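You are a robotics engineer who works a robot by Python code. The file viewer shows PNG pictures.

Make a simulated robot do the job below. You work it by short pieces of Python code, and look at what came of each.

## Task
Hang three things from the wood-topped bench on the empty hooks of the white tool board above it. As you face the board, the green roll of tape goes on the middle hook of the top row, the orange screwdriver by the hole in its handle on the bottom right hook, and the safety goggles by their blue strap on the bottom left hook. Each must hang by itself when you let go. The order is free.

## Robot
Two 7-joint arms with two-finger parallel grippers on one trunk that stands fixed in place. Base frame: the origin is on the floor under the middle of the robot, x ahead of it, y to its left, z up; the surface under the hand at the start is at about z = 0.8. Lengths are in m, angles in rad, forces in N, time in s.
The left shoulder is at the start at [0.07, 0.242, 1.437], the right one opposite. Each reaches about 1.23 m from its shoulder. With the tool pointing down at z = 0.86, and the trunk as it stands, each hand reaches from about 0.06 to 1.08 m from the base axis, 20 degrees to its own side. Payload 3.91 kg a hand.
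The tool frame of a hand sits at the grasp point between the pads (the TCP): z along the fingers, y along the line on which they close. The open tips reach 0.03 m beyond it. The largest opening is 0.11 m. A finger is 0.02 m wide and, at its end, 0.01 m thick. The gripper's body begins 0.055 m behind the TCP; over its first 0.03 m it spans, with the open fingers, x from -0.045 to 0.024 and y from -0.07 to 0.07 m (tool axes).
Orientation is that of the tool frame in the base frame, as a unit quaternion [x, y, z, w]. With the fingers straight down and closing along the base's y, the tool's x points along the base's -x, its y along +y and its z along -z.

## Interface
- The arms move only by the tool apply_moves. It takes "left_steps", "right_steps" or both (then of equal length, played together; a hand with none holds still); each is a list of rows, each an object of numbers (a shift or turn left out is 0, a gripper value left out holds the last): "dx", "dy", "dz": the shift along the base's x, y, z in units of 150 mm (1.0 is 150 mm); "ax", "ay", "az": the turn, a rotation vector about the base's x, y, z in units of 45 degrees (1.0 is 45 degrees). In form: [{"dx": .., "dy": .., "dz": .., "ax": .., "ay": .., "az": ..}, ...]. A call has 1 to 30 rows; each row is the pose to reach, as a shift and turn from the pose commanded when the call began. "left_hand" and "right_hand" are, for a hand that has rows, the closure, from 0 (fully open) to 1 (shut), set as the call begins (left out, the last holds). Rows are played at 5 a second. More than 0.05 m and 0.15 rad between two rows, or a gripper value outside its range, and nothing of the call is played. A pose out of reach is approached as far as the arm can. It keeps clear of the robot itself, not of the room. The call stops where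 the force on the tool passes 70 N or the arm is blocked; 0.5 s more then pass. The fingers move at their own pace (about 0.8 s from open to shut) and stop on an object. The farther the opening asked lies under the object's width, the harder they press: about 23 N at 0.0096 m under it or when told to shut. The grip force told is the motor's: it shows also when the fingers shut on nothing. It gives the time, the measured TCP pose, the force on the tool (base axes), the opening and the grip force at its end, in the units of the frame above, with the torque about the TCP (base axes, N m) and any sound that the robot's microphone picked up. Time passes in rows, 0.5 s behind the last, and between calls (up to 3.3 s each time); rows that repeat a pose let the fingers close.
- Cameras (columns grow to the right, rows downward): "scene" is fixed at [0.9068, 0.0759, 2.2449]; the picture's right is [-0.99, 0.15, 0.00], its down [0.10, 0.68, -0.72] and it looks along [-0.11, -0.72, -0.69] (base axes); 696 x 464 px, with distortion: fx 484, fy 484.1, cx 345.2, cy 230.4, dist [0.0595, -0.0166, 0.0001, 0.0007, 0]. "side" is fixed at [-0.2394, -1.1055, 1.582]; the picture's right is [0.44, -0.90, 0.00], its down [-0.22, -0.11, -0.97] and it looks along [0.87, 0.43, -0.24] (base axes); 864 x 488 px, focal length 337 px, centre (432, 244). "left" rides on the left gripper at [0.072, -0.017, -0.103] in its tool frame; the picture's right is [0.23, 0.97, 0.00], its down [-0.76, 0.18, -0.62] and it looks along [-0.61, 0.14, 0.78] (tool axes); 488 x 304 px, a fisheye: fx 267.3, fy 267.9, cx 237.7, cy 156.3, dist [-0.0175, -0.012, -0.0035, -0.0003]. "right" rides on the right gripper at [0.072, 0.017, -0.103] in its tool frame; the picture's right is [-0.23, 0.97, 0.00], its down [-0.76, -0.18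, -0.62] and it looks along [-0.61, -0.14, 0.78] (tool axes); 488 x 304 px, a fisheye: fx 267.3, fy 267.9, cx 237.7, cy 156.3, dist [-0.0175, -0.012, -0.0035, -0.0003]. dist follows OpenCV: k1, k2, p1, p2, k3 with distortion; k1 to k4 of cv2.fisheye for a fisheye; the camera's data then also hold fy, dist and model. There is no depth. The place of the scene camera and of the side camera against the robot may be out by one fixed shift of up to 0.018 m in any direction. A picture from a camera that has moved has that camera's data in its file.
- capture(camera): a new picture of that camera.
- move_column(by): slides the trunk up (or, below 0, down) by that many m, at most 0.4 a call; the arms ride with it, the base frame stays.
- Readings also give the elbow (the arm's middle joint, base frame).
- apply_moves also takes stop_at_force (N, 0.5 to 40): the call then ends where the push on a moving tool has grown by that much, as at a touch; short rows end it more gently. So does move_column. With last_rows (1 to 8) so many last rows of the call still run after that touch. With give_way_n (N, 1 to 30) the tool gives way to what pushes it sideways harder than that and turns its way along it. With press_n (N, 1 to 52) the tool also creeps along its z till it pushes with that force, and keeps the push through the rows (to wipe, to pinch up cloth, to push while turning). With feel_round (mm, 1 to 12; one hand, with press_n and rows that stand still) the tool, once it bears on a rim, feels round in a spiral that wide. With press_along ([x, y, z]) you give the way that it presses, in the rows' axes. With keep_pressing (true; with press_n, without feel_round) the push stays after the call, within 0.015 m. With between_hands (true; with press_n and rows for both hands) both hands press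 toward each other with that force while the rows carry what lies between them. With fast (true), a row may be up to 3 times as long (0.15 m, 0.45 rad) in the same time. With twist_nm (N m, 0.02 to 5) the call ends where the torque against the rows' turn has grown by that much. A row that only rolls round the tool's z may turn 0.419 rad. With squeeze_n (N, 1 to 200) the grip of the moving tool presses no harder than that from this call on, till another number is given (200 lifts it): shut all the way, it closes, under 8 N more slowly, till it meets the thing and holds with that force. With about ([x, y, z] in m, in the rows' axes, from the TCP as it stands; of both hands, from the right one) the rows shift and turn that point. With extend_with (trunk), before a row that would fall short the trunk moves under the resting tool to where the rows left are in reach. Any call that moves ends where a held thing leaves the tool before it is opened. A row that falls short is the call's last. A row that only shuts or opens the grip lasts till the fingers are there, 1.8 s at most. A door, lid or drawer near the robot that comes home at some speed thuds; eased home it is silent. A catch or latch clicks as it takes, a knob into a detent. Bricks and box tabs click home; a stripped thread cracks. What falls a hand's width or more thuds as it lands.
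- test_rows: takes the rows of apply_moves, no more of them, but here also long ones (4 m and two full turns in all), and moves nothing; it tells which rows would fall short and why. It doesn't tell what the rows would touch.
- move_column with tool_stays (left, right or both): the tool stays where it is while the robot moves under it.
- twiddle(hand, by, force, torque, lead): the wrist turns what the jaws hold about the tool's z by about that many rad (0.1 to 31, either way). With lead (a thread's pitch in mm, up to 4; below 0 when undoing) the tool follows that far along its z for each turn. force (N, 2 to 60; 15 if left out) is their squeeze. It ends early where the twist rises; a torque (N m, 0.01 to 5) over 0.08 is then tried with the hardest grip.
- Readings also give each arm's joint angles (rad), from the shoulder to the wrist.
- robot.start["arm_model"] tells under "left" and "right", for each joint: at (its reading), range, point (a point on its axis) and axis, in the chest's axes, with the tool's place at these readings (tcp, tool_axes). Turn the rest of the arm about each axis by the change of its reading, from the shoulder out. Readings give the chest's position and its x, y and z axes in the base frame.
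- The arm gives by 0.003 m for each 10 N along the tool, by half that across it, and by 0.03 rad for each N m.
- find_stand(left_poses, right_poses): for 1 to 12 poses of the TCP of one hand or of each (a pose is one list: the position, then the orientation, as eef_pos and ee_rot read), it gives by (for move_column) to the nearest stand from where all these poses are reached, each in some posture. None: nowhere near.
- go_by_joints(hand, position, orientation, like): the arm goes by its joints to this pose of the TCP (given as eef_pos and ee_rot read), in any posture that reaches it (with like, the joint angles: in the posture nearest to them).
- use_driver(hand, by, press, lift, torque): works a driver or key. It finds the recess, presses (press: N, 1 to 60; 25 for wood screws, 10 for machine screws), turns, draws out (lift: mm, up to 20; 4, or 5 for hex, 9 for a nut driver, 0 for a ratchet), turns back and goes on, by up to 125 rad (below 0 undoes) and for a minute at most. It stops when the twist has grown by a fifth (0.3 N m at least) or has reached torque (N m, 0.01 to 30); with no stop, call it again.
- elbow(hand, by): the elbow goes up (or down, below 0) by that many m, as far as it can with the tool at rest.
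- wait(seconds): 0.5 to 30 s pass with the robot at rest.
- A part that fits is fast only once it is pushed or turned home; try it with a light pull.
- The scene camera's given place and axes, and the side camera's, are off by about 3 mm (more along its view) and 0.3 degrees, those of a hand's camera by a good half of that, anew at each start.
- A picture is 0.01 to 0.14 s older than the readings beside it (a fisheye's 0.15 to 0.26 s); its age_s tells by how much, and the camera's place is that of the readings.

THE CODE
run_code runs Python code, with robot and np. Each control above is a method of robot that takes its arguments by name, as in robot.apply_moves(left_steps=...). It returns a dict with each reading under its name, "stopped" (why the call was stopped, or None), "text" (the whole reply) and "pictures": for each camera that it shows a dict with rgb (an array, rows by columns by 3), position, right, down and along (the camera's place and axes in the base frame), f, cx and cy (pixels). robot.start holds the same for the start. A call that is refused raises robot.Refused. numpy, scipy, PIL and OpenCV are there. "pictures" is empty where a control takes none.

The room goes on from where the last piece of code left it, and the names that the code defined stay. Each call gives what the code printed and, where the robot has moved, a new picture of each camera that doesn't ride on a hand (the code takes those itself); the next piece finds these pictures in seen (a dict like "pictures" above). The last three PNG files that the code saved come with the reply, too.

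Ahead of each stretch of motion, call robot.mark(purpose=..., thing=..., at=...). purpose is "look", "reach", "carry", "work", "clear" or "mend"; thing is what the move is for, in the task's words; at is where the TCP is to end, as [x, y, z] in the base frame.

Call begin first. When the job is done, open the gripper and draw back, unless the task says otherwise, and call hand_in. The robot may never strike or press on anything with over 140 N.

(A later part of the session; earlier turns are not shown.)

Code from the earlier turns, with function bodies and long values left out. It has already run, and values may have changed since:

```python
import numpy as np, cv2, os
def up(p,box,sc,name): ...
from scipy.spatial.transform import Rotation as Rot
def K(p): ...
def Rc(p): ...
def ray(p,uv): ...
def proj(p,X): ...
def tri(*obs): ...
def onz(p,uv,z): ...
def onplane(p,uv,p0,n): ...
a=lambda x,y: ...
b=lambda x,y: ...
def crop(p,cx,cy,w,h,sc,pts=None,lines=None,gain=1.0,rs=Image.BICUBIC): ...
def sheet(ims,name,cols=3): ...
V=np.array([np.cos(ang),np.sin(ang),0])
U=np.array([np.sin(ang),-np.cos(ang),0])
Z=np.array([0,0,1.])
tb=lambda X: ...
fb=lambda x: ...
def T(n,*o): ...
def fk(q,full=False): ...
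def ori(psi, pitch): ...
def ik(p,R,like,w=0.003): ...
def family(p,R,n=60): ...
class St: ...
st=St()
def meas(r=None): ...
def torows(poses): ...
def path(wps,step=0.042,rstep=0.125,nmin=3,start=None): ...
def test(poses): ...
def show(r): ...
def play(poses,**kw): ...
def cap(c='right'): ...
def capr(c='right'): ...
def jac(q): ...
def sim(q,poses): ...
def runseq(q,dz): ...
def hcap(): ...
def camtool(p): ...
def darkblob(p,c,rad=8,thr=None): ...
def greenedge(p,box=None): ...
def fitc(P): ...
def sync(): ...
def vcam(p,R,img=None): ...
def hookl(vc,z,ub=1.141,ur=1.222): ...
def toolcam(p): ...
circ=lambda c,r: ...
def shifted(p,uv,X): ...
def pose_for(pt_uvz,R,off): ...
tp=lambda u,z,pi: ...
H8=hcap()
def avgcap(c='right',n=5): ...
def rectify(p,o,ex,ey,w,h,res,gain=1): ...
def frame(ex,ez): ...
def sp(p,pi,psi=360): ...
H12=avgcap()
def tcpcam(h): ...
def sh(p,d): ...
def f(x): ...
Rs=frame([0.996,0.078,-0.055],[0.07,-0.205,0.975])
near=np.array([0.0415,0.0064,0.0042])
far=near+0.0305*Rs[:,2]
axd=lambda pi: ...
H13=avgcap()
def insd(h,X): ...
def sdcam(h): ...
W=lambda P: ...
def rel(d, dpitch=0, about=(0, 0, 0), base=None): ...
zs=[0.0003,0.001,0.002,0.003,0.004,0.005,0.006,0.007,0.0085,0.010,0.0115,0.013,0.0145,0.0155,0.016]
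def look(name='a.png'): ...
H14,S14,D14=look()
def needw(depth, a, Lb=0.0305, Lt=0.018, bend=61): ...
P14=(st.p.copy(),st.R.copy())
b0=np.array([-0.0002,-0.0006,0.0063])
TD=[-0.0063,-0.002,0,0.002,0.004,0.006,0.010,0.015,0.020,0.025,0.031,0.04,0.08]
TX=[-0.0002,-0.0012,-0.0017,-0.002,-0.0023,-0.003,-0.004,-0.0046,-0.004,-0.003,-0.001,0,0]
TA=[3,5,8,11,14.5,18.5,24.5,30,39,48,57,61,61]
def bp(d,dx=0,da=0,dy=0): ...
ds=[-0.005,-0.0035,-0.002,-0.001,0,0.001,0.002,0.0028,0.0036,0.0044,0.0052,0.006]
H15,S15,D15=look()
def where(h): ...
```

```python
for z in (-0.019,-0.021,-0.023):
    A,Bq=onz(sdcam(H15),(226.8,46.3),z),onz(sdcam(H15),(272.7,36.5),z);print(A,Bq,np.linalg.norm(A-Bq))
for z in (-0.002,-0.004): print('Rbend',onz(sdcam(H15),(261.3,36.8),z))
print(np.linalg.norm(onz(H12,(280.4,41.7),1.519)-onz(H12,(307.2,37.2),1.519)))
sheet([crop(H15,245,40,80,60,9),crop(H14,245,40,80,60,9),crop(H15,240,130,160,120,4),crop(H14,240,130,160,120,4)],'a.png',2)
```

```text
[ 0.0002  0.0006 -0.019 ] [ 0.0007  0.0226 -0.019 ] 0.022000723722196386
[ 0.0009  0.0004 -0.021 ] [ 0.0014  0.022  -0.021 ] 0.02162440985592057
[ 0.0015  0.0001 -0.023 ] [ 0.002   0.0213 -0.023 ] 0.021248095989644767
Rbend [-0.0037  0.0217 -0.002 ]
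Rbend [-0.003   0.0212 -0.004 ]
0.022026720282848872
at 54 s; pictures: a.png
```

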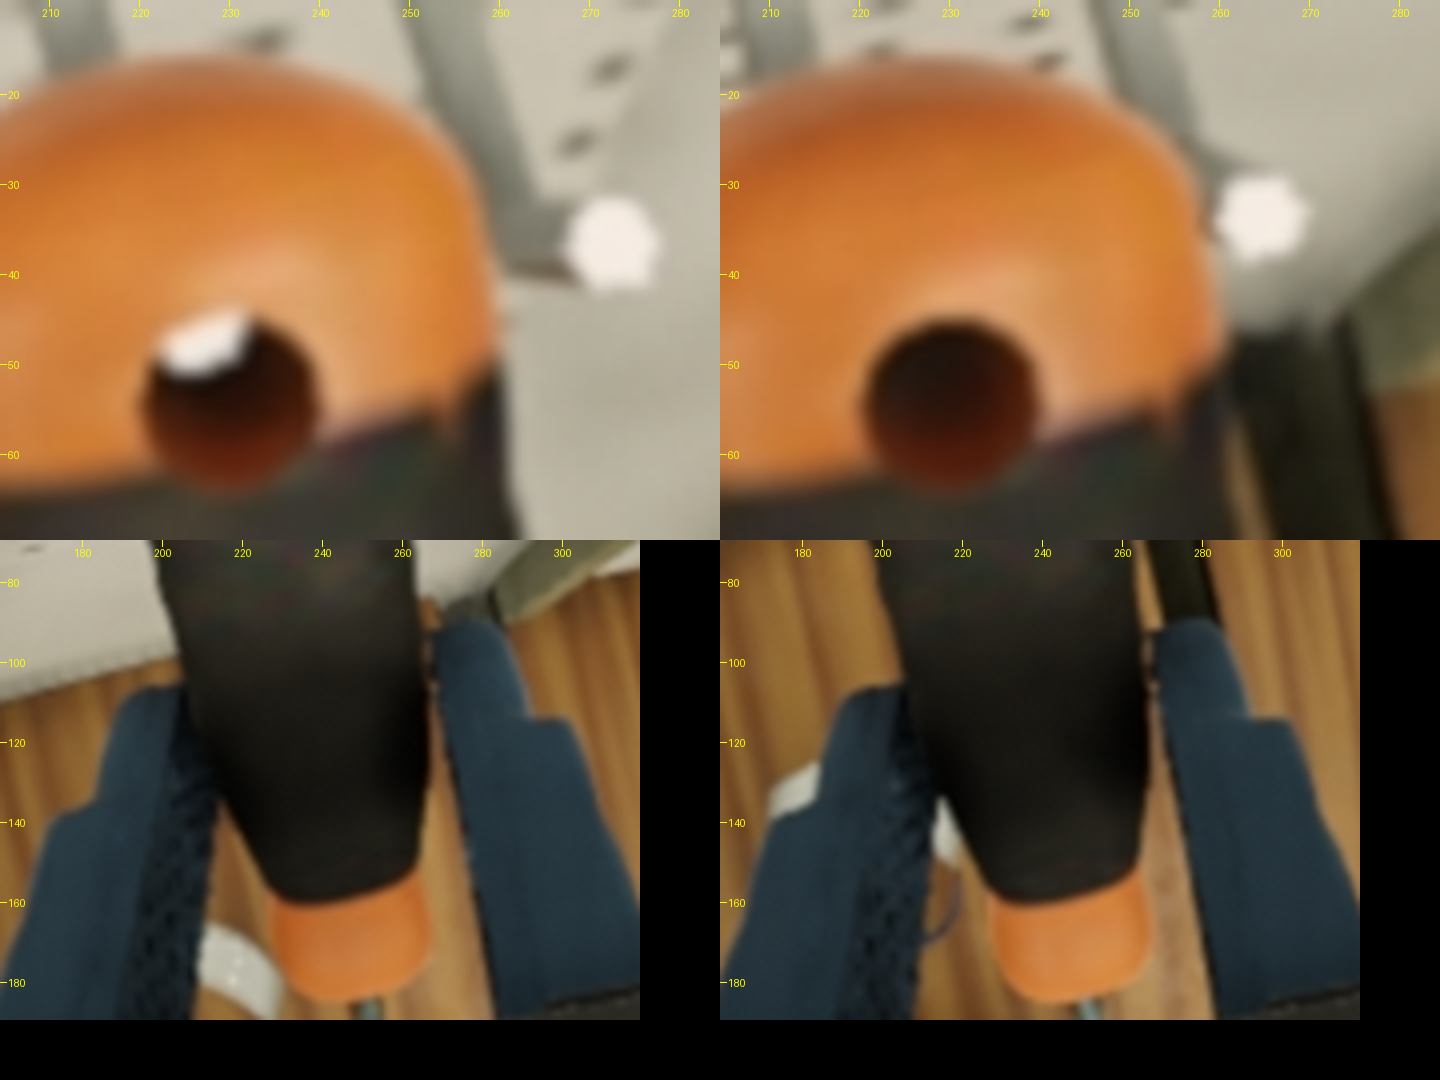

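```python
bc=np.array([-0.0033,0,-0.0025])
P15=(st.p.copy(),st.R.copy())
def stepto(k,da,dx,dd,bc,dy=0): return rel([dx*k,dy*k,dd*k],base=rel([0,0,0],da*k,bc))
pl=[stepto(k,4.5,0.0,0.002,bc) for k in (0.25,0.5,0.75,1,1,1)]
r=play(pl,stop_at_force=8)
H16,S16,D16=look();where(H16)
def fsd(r):
    A=meas(r)[1]@Rs;F=np.array(r.get('right_mean force',r['right_ft_force']))+[0,0,0.6];print('F sd',F@A,'T sd',np.array(r['right_torque'])@A)
fsd(r)
```

```text
t 55.1 stopped None uvz [ 1.089  -0.2586  1.5043] err mm [-0.6  1.   1.1] rot err [ 0.0022 -0.012   0.0012]
  F [-0.79 -1.76  2.8 ] T [ 0.036  0.035 -0.06 ] w 0.0328 g 22.7 q [0.173, 2.101, -0.016, 1.374, 1.494, -1.363, -2.548] elbow [ 0.54 -0.46  1.51] chest [0.0085, -0.0067, 1.2354]
  > right_mean force: [-0.84, 0.12, 2.93]
  > right joints allow a turn about the tool's z of: [5.585, -0.349]
bend in sd [-0.0021  0.0002 -0.0012] a 17.980021165795502
F sd [ 1.9273  0.4945 -3.0367] T sd [-0.0154 -0.0349  0.0681]
at 55 s; pictures: scene, side, a.png
```

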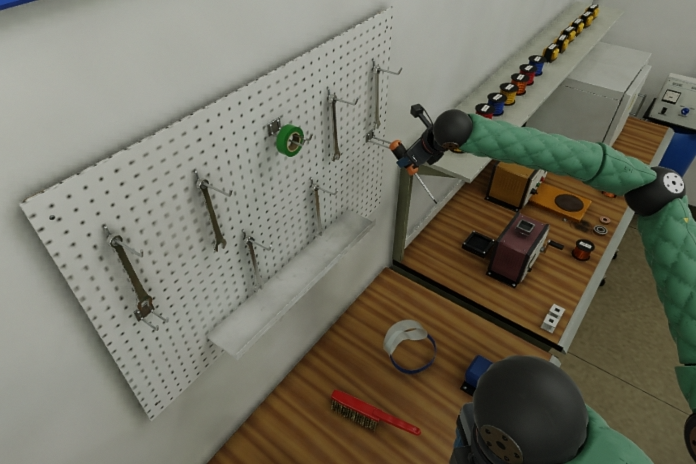

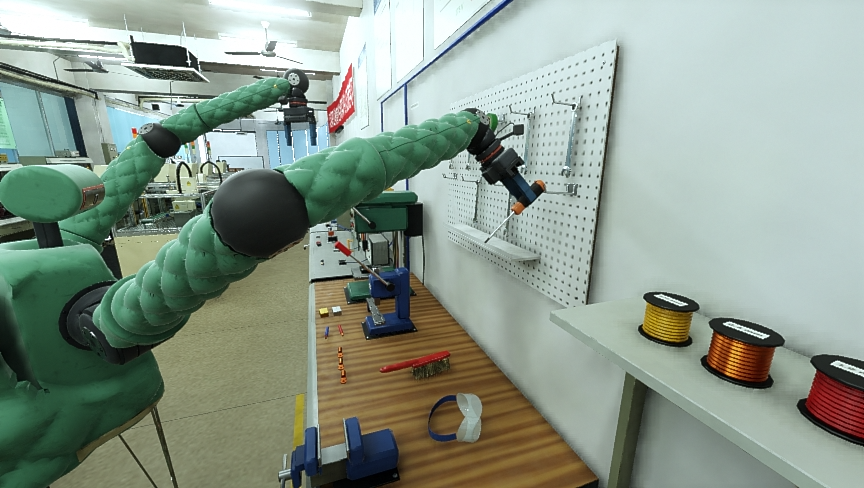

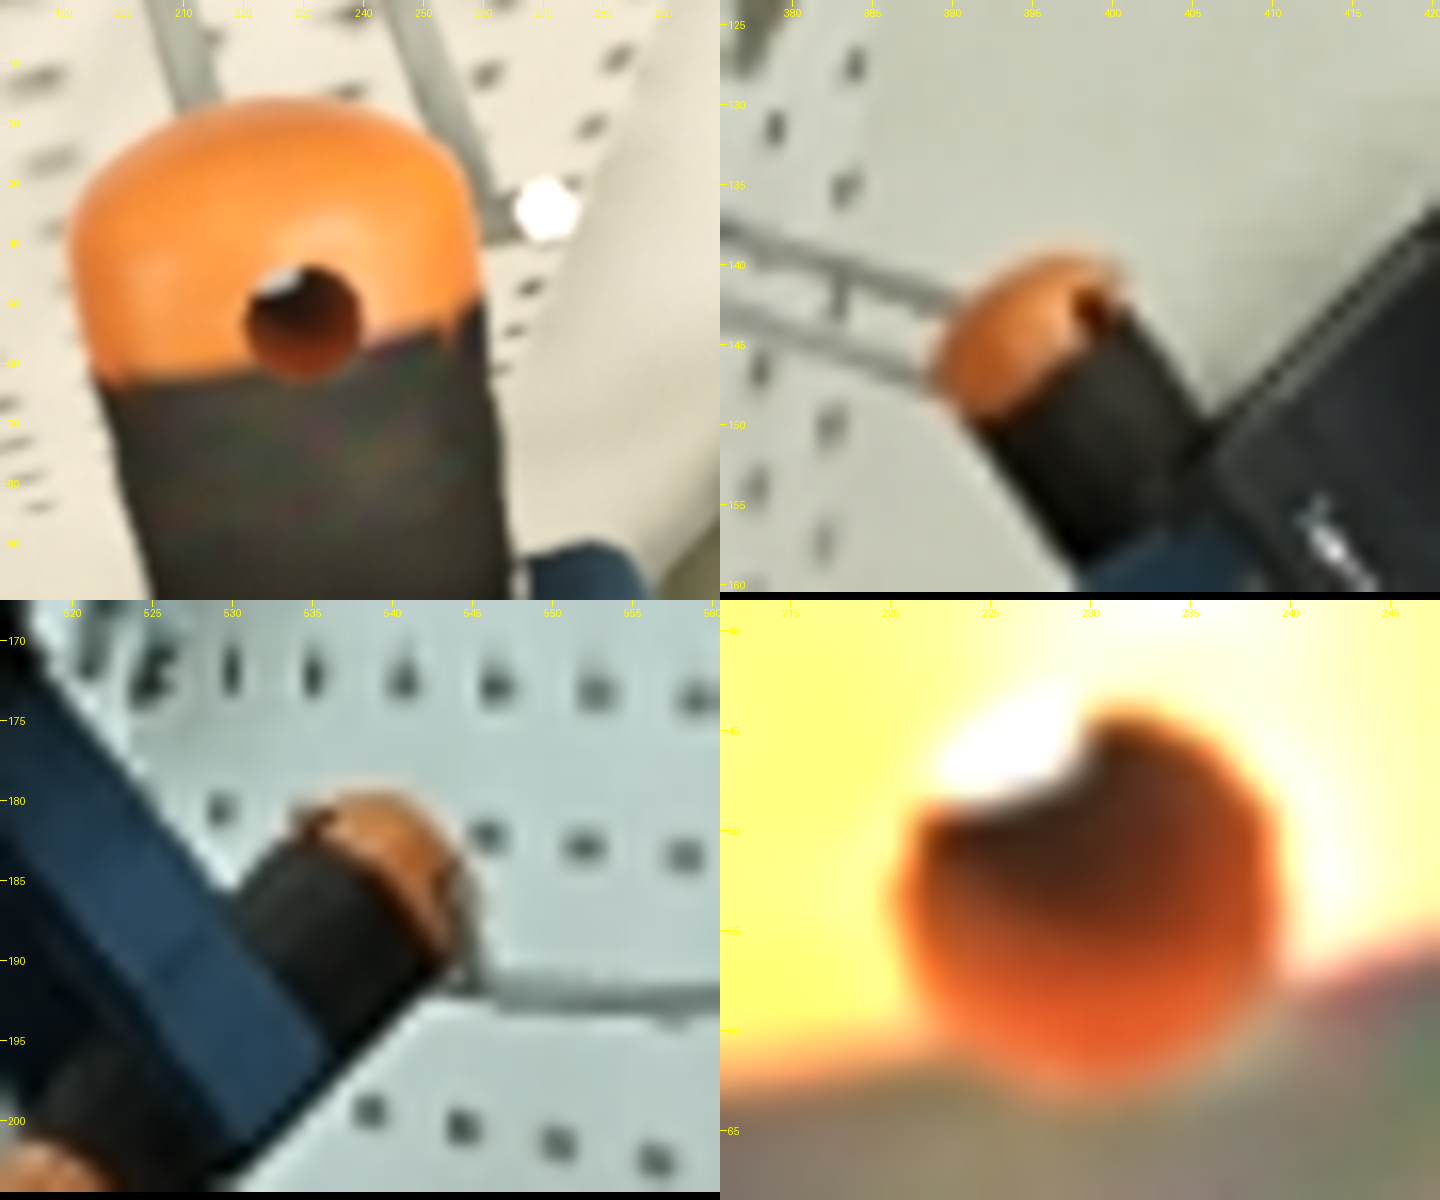

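```python
for i in range(2):
    r=robot.wait(seconds=0.5);st.r=r;fsd(r)
print(r['text'])
H17=avgcap(n=3);D17=avgcap('side',3);S17=avgcap('scene',3)
sheet([crop(p,510,212,80,80,7) for p in (D14,D15,D16,D17)],'a.png',2)
sheet([crop(p,245,40,80,60,9) for p in (H15,H16,H17)],'b.png',2)
```

```text
F sd [ 1.2651  0.6843 -3.9236] T sd [-0.0275  0.0004  0.0703]
F sd [ 1.0467  0.861  -3.8279] T sd [-0.036  -0.0069  0.0485]
t: 56.2
left_eef_pos: [0.7315, -0.1043, 1.6565]
left_ee_rot: [-0.001, 1.0, 0.001, -0.001]
left_ft_force: [-0.1, 0.3, 0.4]
left_mean force: [-0.03, 0.07, -0.28]
left_torque: [0.01, 0.0, 0.02]
left_width: 0.1099
left_grasp_force: 0.1
left_joint angles: [2.426, 0.087, -1.778, 0.958, -0.787, 1.95, -2.206]
left_elbow: [0.4309, 0.2556, 1.6415]
right_eef_pos: [0.5923, -0.9498, 1.5043]
right_ee_rot: [0.863, -0.36, 0.271, 0.229]
right_ft_force: [-2.6, 0.1, 3.5]
right_mean force: [-1.94, 0.69, 2.9]
right_torque: [0.01, 0.0, -0.06]
right_width: 0.0328
right_grasp_force: 22.5
right_joint angles: [0.173, 2.101, -0.016, 1.374, 1.492, -1.361, -2.546]
right_elbow: [0.0589, -0.7086, 1.5125]
trunk travel left (down, up): [-0.682, 0.258]
chest position: [0.0084, -0.0066, 1.2353]
chest axes: [[1.0, 0.0, -0.0066], [0.0, 1.0, 0.0051], [0.0066, -0.0051, 1.0]]
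at 56 s; pictures: scene, side, a.png, b.png
```

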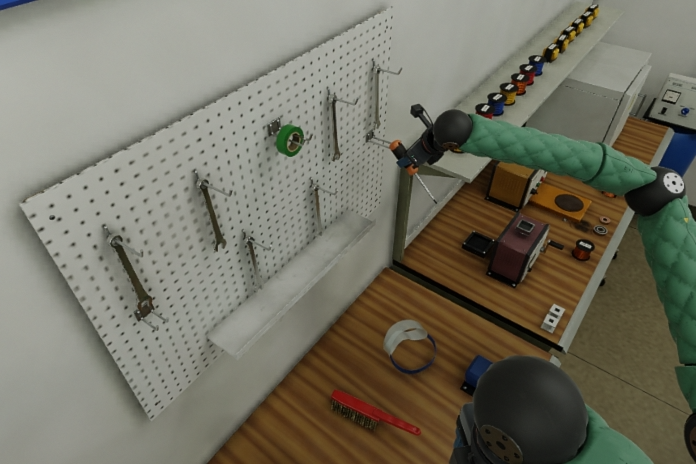

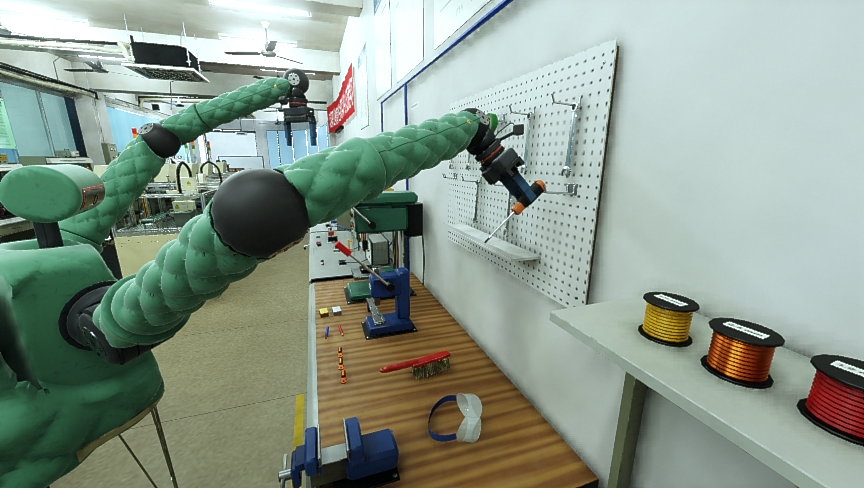

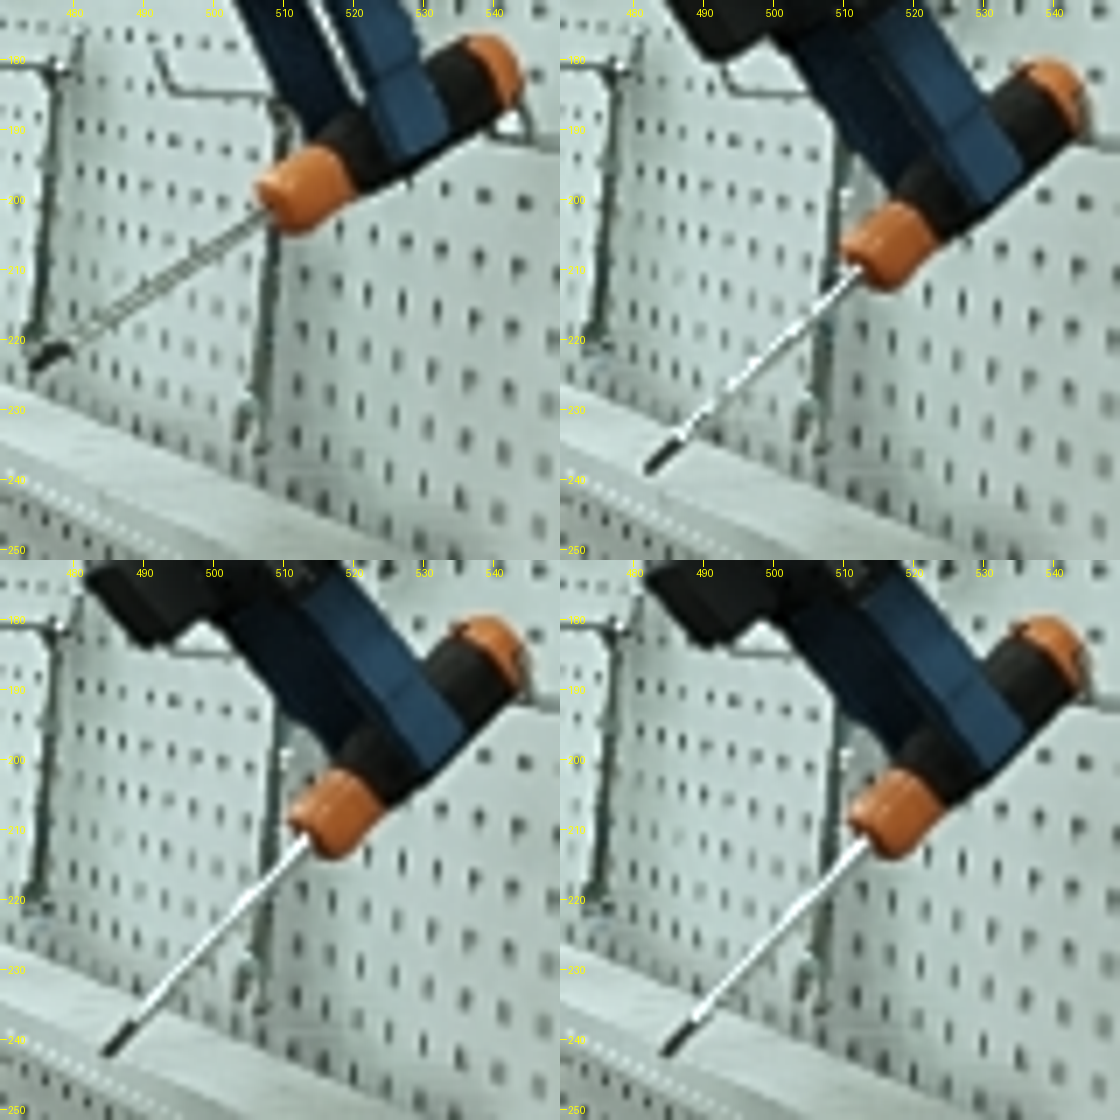

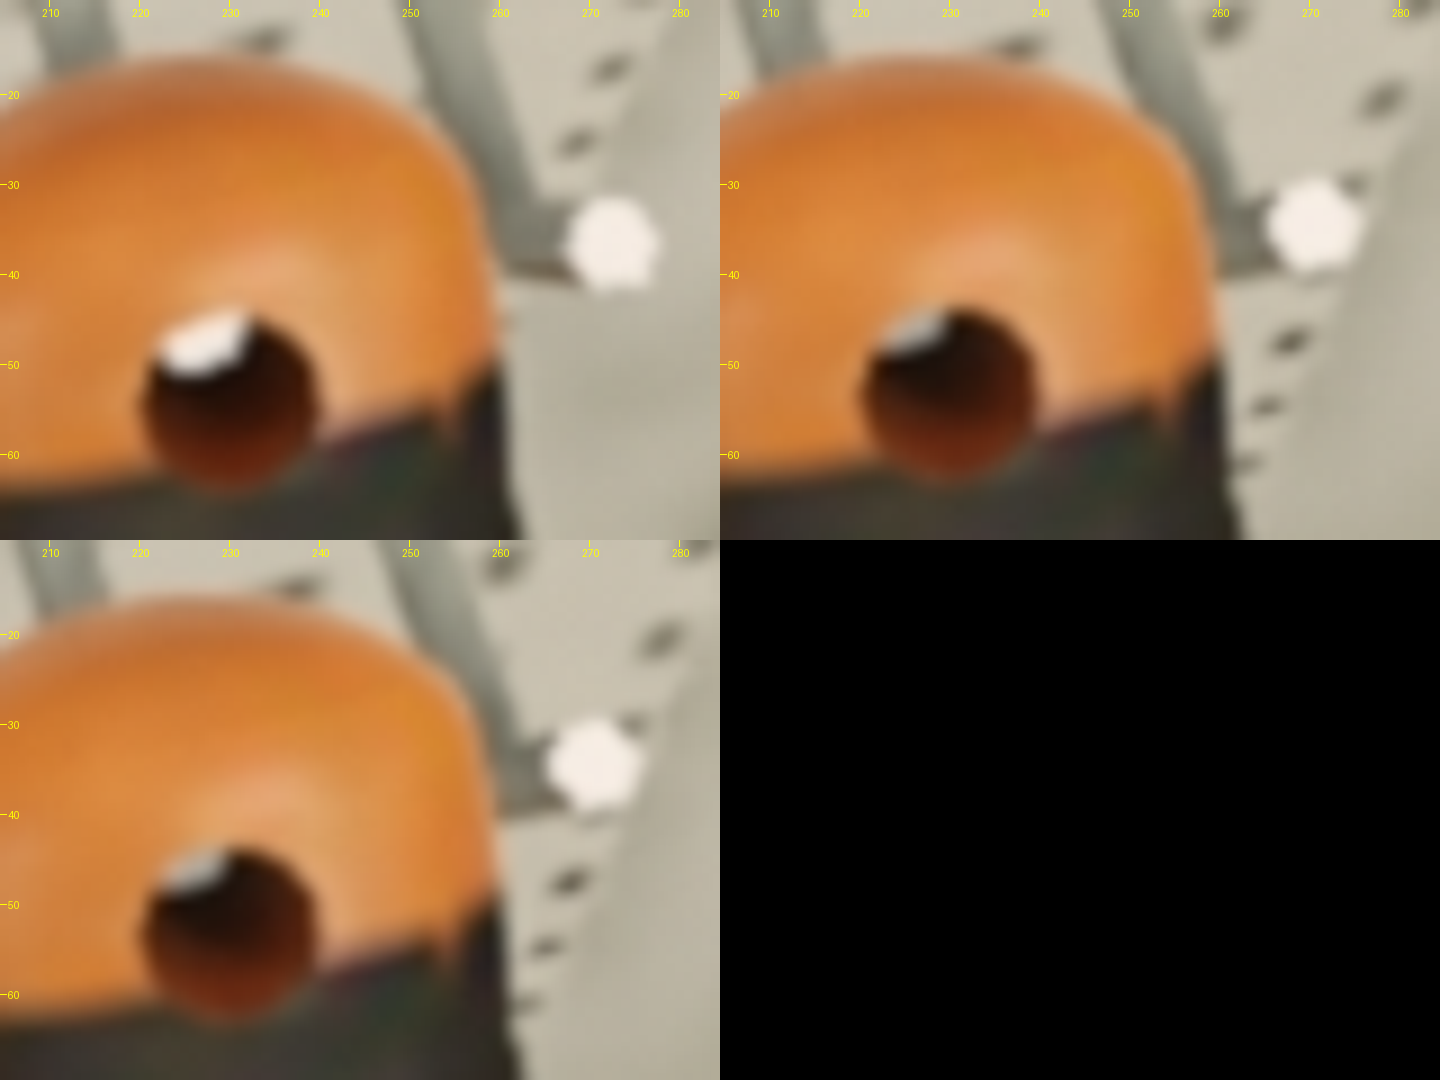

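```python
def wire(h,Rtip,Rbend,mouth,zt=-0.020):
    c=sdcam(h);m=onz(c,mouth,-0.0305);print('mouth',m,'tip',onz(c,Rtip,zt)-[m[0],m[1]+0.0217,0],'bend',onz(c,Rbend,zt+0.0175)-[m[0],m[1]+0.0217,0])
wire(H15,(272.7,36.5),(261.3,36.8),(229.9,54.3));wire(H17,(270.6,34.2),(258.7,36.3),(230.2,53.0))
robot.mark(purpose='work',thing='orange screwdriver',at=[float(x) for x in st.p])
mid=np.array([-0.001,0,-0.010])
A1=rel([0,0,-0.0006],-2.7,mid);A2=rel([0.0002,0.0002,-0.0012],-5.4,mid)
pl=[A1,A2,A2]+[rel([0,0,z],base=A2) for z in (0.001,0.002,0.003,0.004,0.004,0.004)]
r=play(pl,stop_at_force=10);fsd(r)
H18,S18,D18=look();where(H18)
sheet([crop(p,510,212,80,80,7) for p in (D15,D18)],'b.png',2)
```

```text
mouth [ 0.0001 -0.0002 -0.0305] tip [ 0.0009  0.0008 -0.02  ] bend [-0.0036  0.0001 -0.0025]
mouth [ 0.0007  0.     -0.0305] tip [ 0.0017 -0.0003 -0.02  ] bend [-0.0036 -0.0015 -0.0025]
t 58.1 stopped None uvz [ 1.0916 -0.2592  1.5049] err mm [ 0.8  0.5 -0.7] rot err [ 0.0016 -0.0132 -0.0017]
  F [-0.85 -0.56 -1.6 ] T [ 0.014 -0.028 -0.03 ] w 0.0328 g 22.0 q [0.113, 2.115, 0.021, 1.312, 1.569, -1.422, -2.608] elbow [ 0.55 -0.45  1.52] chest [0.008, -0.0067, 1.2364]
  > right_mean force: [-0.23, 0.12, -0.65]
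  > right joints allow a turn about the tool's z of: [5.585, -0.349]
F sd [-0.2259  0.0769 -0.1133] T sd [-0.0074  0.0284  0.0322]
bend in sd [-0.0017  0.0009 -0.0077] a 12.691647186890496
at 58 s; pictures: scene, side, a.png, b.png
```

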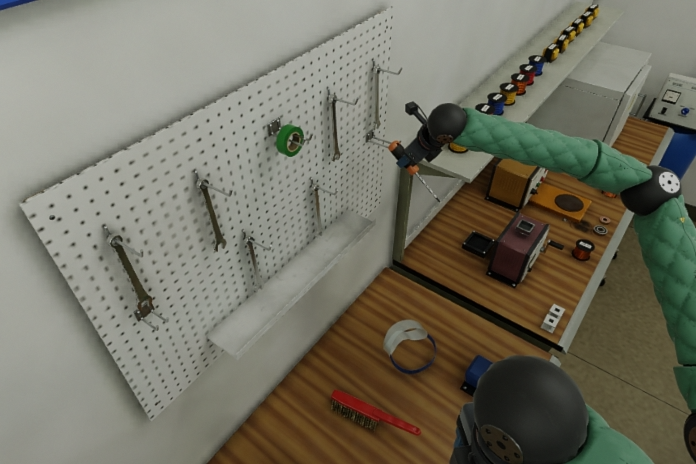

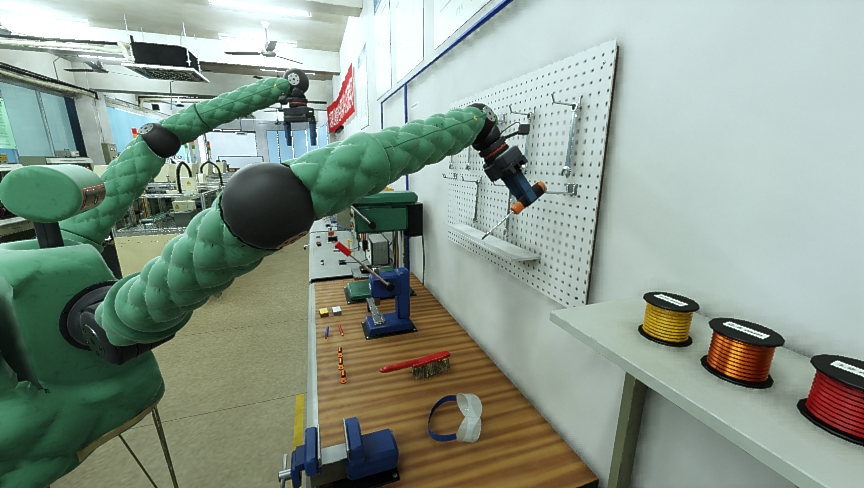

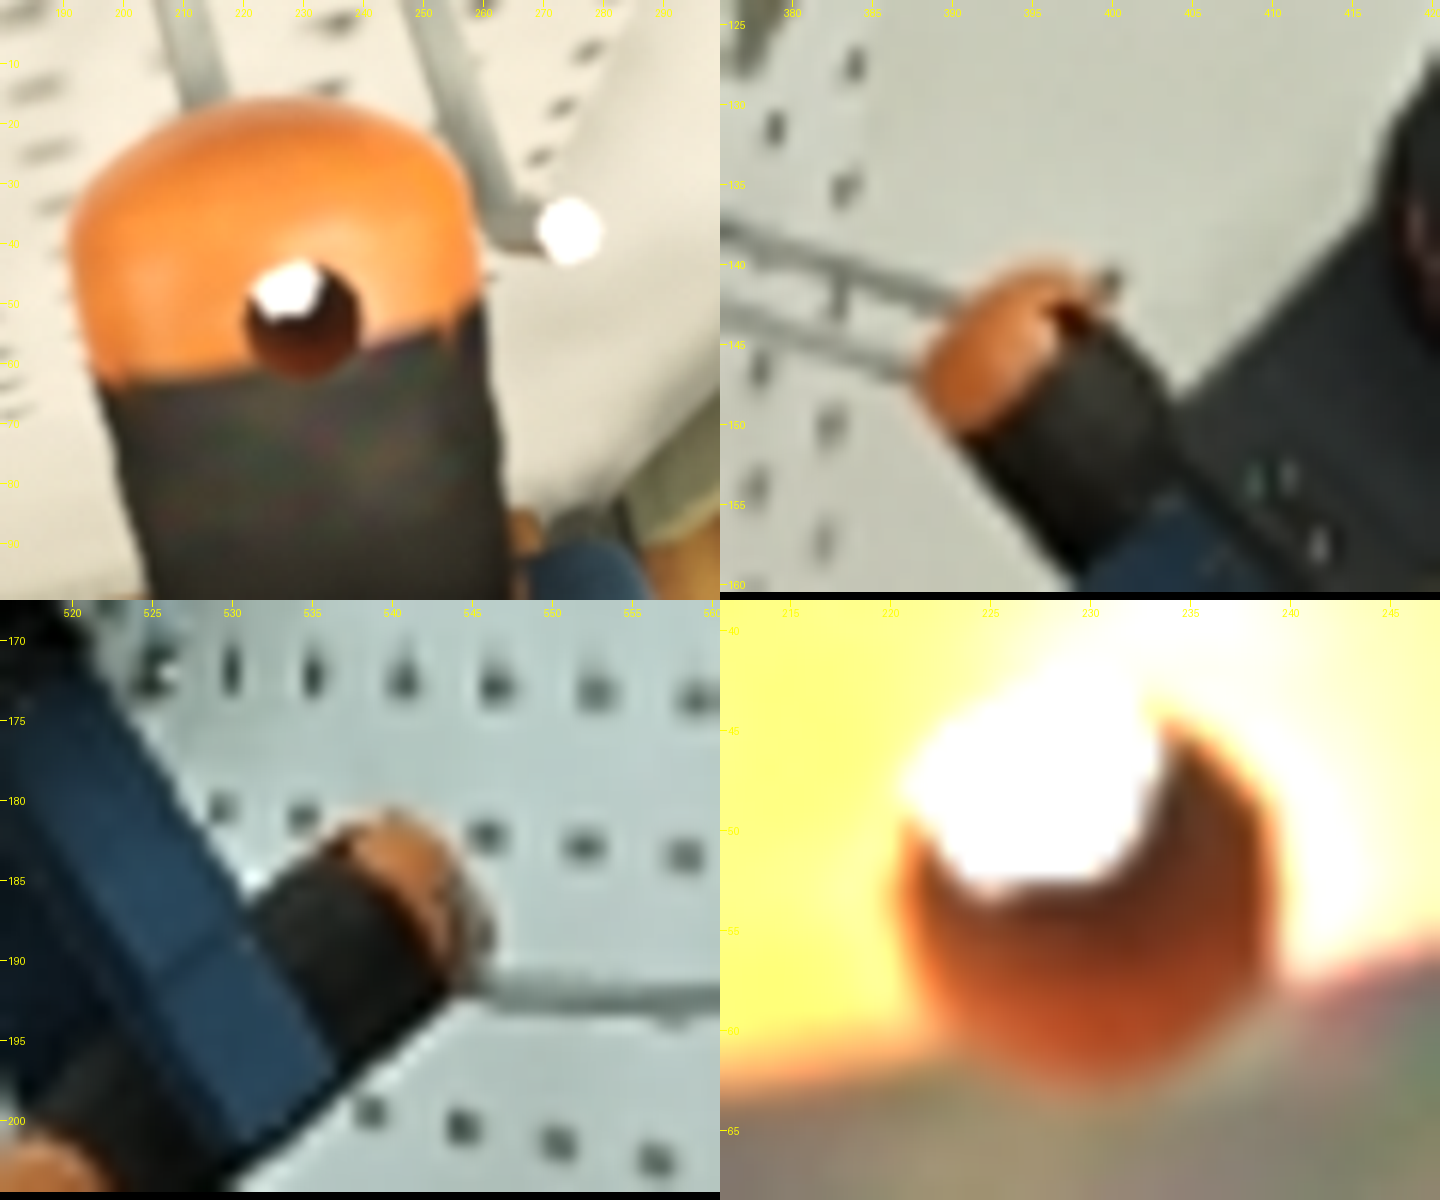

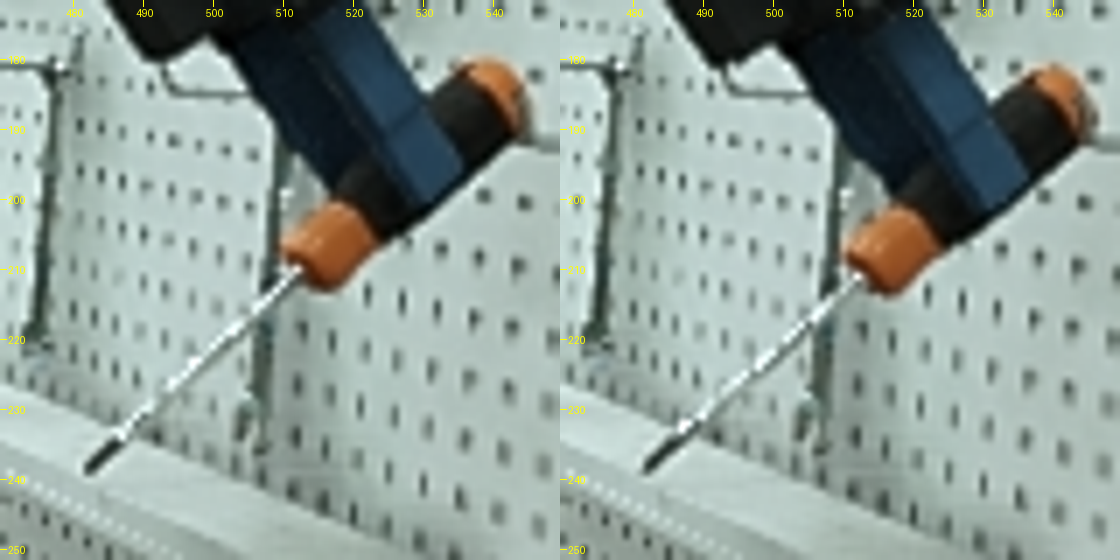

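```python
Rs0,near0,far0=Rs.copy(),near.copy(),far.copy()
def setpivot(deg):
    global Rs,near,far
    Q=Rot.from_rotvec([0,np.radians(deg),0]).as_matrix();c=np.array([0,0,0.021])
    Rs=Q@Rs0;near=c+Q@(near0-c);far=c+Q@(far0-c)
setpivot(1.5)
print(onz(sdcam(H18),(230.0,53.0),-0.0305))
def bright(p,c,rad=8):
    g=p['rgb'][...,2].astype(float);yy,xx=np.mgrid[:g.shape[0],:g.shape[1]];m=(xx-c[0])**2+(yy-c[1])**2<rad**2
    hi=g[m].max();w=np.clip((g-(hi-38))/20,0,1)*m;return np.array([(w*xx).sum(),(w*yy).sum()])/w.sum(),2*np.sqrt(w.sum()/np.pi)
print(bright(H18,(274.5,38)),bright(H15,(272.7,36.5)),bright(H17,(270.6,34.2)),bright(H14,(264.7,33.6)))
for z in (-0.021,-0.023,-0.025):
    A,Bq=onz(sdcam(H18),(227.4,47.6),z),onz(sdcam(H18),bright(H18,(274.5,38))[0],z);print(A,Bq,np.linalg.norm(A-Bq),onz(sdcam(H18),(262,37),z+0.0175))
crop(H18,250,42,70,44,18).save('a.png')
```

```text
[ 0.0015 -0.     -0.0305]
(array([274.6384,  38.0201]), np.float64(9.426075512292243)) (array([272.8526,  36.5771]), np.float64(9.246514772008217)) (array([270.7655,  34.3166]), np.float64(8.97989445928479)) (array([264.7736,  33.6071]), np.float64(8.379687398235344))
[ 0.0007  0.0006 -0.021 ] [ 0.0008  0.0227 -0.021 ] 0.022114018170336026 [-0.0035  0.0217 -0.0035]
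[ 0.0014  0.0003 -0.023 ] [ 0.0015  0.0221 -0.023 ] 0.02172196530208211 [-0.0028  0.0211 -0.0055]
[ 0.0021  0.0001 -0.025 ] [ 0.0022  0.0214 -0.025 ] 0.02132991243382818 [-0.0021  0.0206 -0.0075]
at 58 s; pictures: a.png
```

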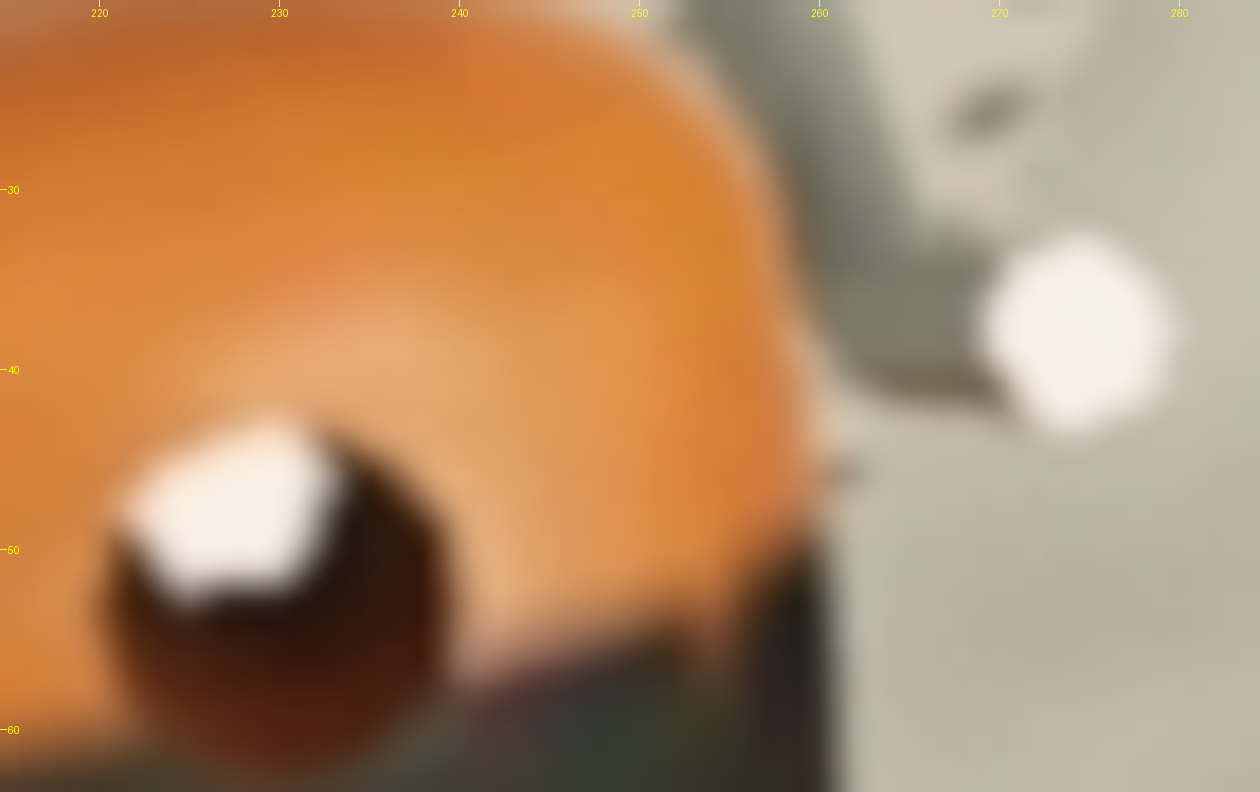

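```python
near=near+Rs[:,0]*0.0015;far=far+Rs[:,0]*0.0015
bc=np.array([-0.0037,0,-0.0055])
pl=[stepto(k,2.0,-0.0002,0.0035,bc,0.0002) for k in (0.25,0.5,0.75,1,1,1)]
r=play(pl,stop_at_force=10);fsd(r)
H19,S19,D19=look();where(H19)
sheet([crop(p,510,212,80,80,7) for p in (D18,D19)],'b.png',2)
print(bright(H19,(275.5,39)))
```

```text
t 59.5 stopped None uvz [ 1.0921 -0.2601  1.5024] err mm [-0.8 -0.2  1.3] rot err [ 0.0036 -0.0101  0.0053]
  F [-3.82  0.3   0.9 ] T [ 0.035 -0.064  0.04 ] w 0.0328 g 22.6 q [0.133, 2.105, 0.009, 1.332, 1.539, -1.396, -2.59] elbow [ 0.55 -0.45  1.51] chest [0.0075, -0.0058, 1.2369]
  > right_mean force: [-0.78, 3.35, 0.99]
  > right joints allow a turn about the tool's z of: [5.585, -0.349]
F sd [-1.1247 -1.8688 -3.0986] T sd [ 0.0523  0.0641 -0.0075]
bend in sd [-0.0011  0.0002 -0.0097] a 14.708909405019302
(array([275.2109,  38.3749]), np.float64(9.579046396027499))
at 60 s; pictures: scene, side, a.png, b.png
```

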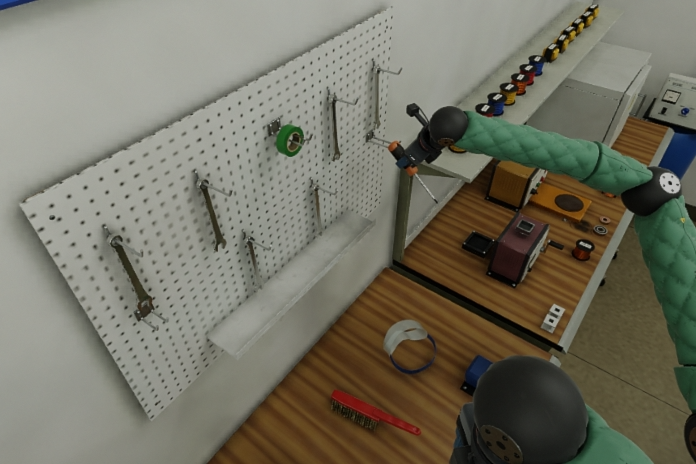

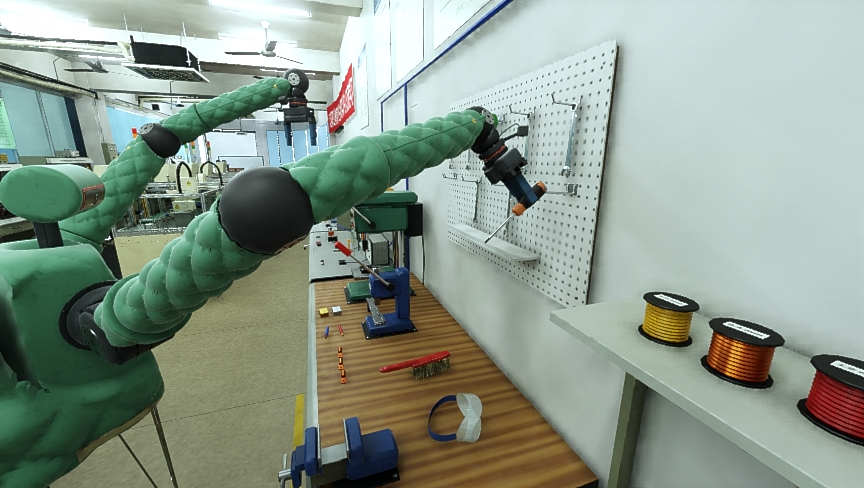

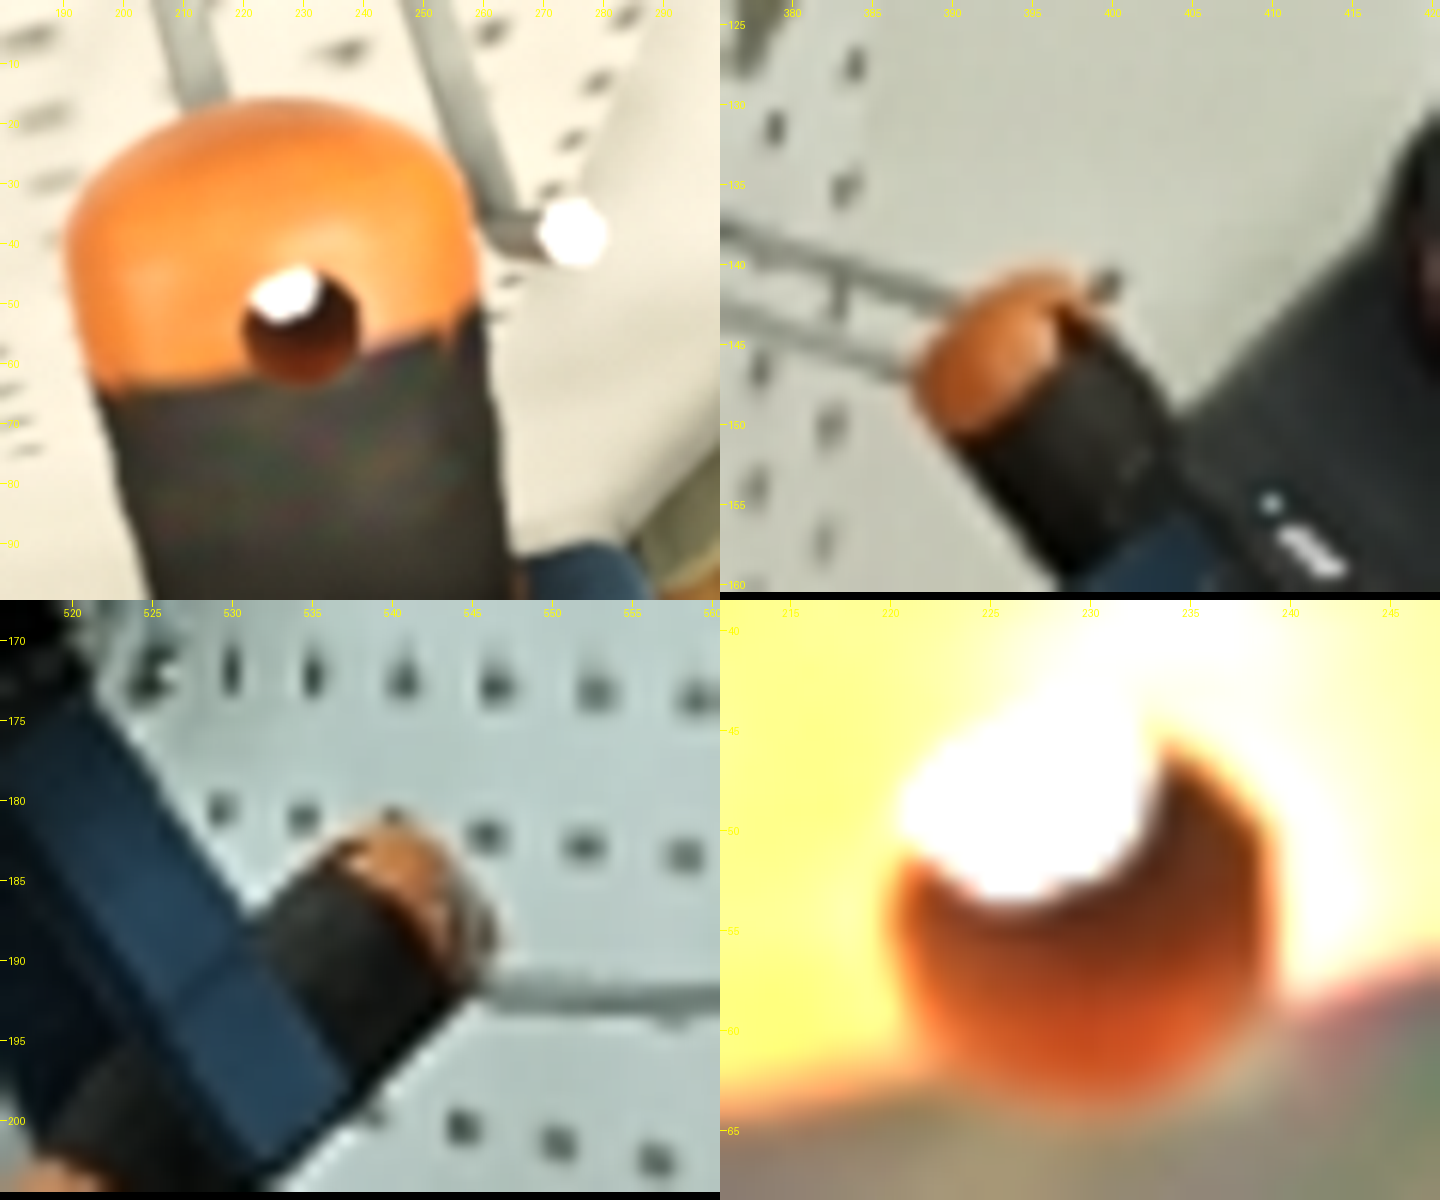

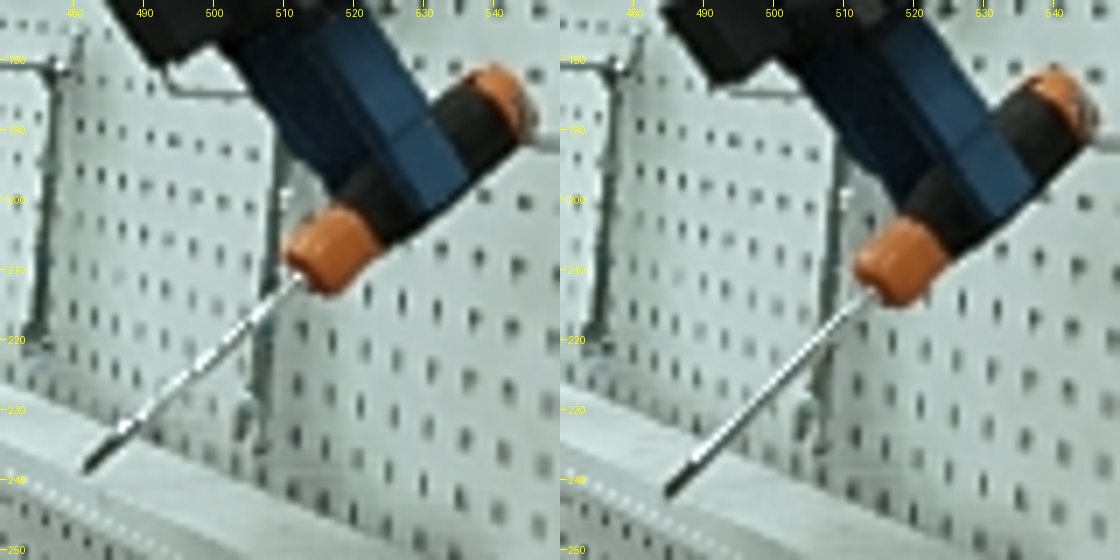

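```python
bc=np.array([-0.0037,0,-0.007])
pl=[stepto(k,3.0,-0.0004,0.0003,bc,-0.0008) for k in (0.35,0.7,1,1,1)]
r=play(pl,stop_at_force=10);fsd(r)
H20,S20,D20=look();where(H20)
sheet([crop(p,510,212,80,80,7) for p in (D19,D20)],'b.png',2)
print(bright(H20,(276.5,39)))
```

```text
t 60.7 stopped None uvz [ 1.0911 -0.2587  1.5009] err mm [-2.   0.4  2.9] rot err [ 0.0049 -0.0151  0.0025]
  F [-1.21 -1.48  5.5 ] T [ 0.028  0.014 -0.05 ] w 0.0326 g 22.7 q [0.166, 2.094, -0.012, 1.368, 1.491, -1.36, -2.548] elbow [ 0.54 -0.46  1.51] chest [0.0071, -0.006, 1.237]
  > right_mean force: [-1.74, 0.71, 4.12]
  > right joints allow a turn about the tool's z of: [5.585, -0.349]
F sd [ 2.074   0.6893 -4.5862] T sd [-0.0148 -0.0136  0.0556]
bend in sd [-0.0014  0.0005 -0.0061] a 17.776317581948646
(array([274.9649,  36.022 ]), np.float64(9.098449926600932))
at 61 s; pictures: scene, side, a.png, b.png
```

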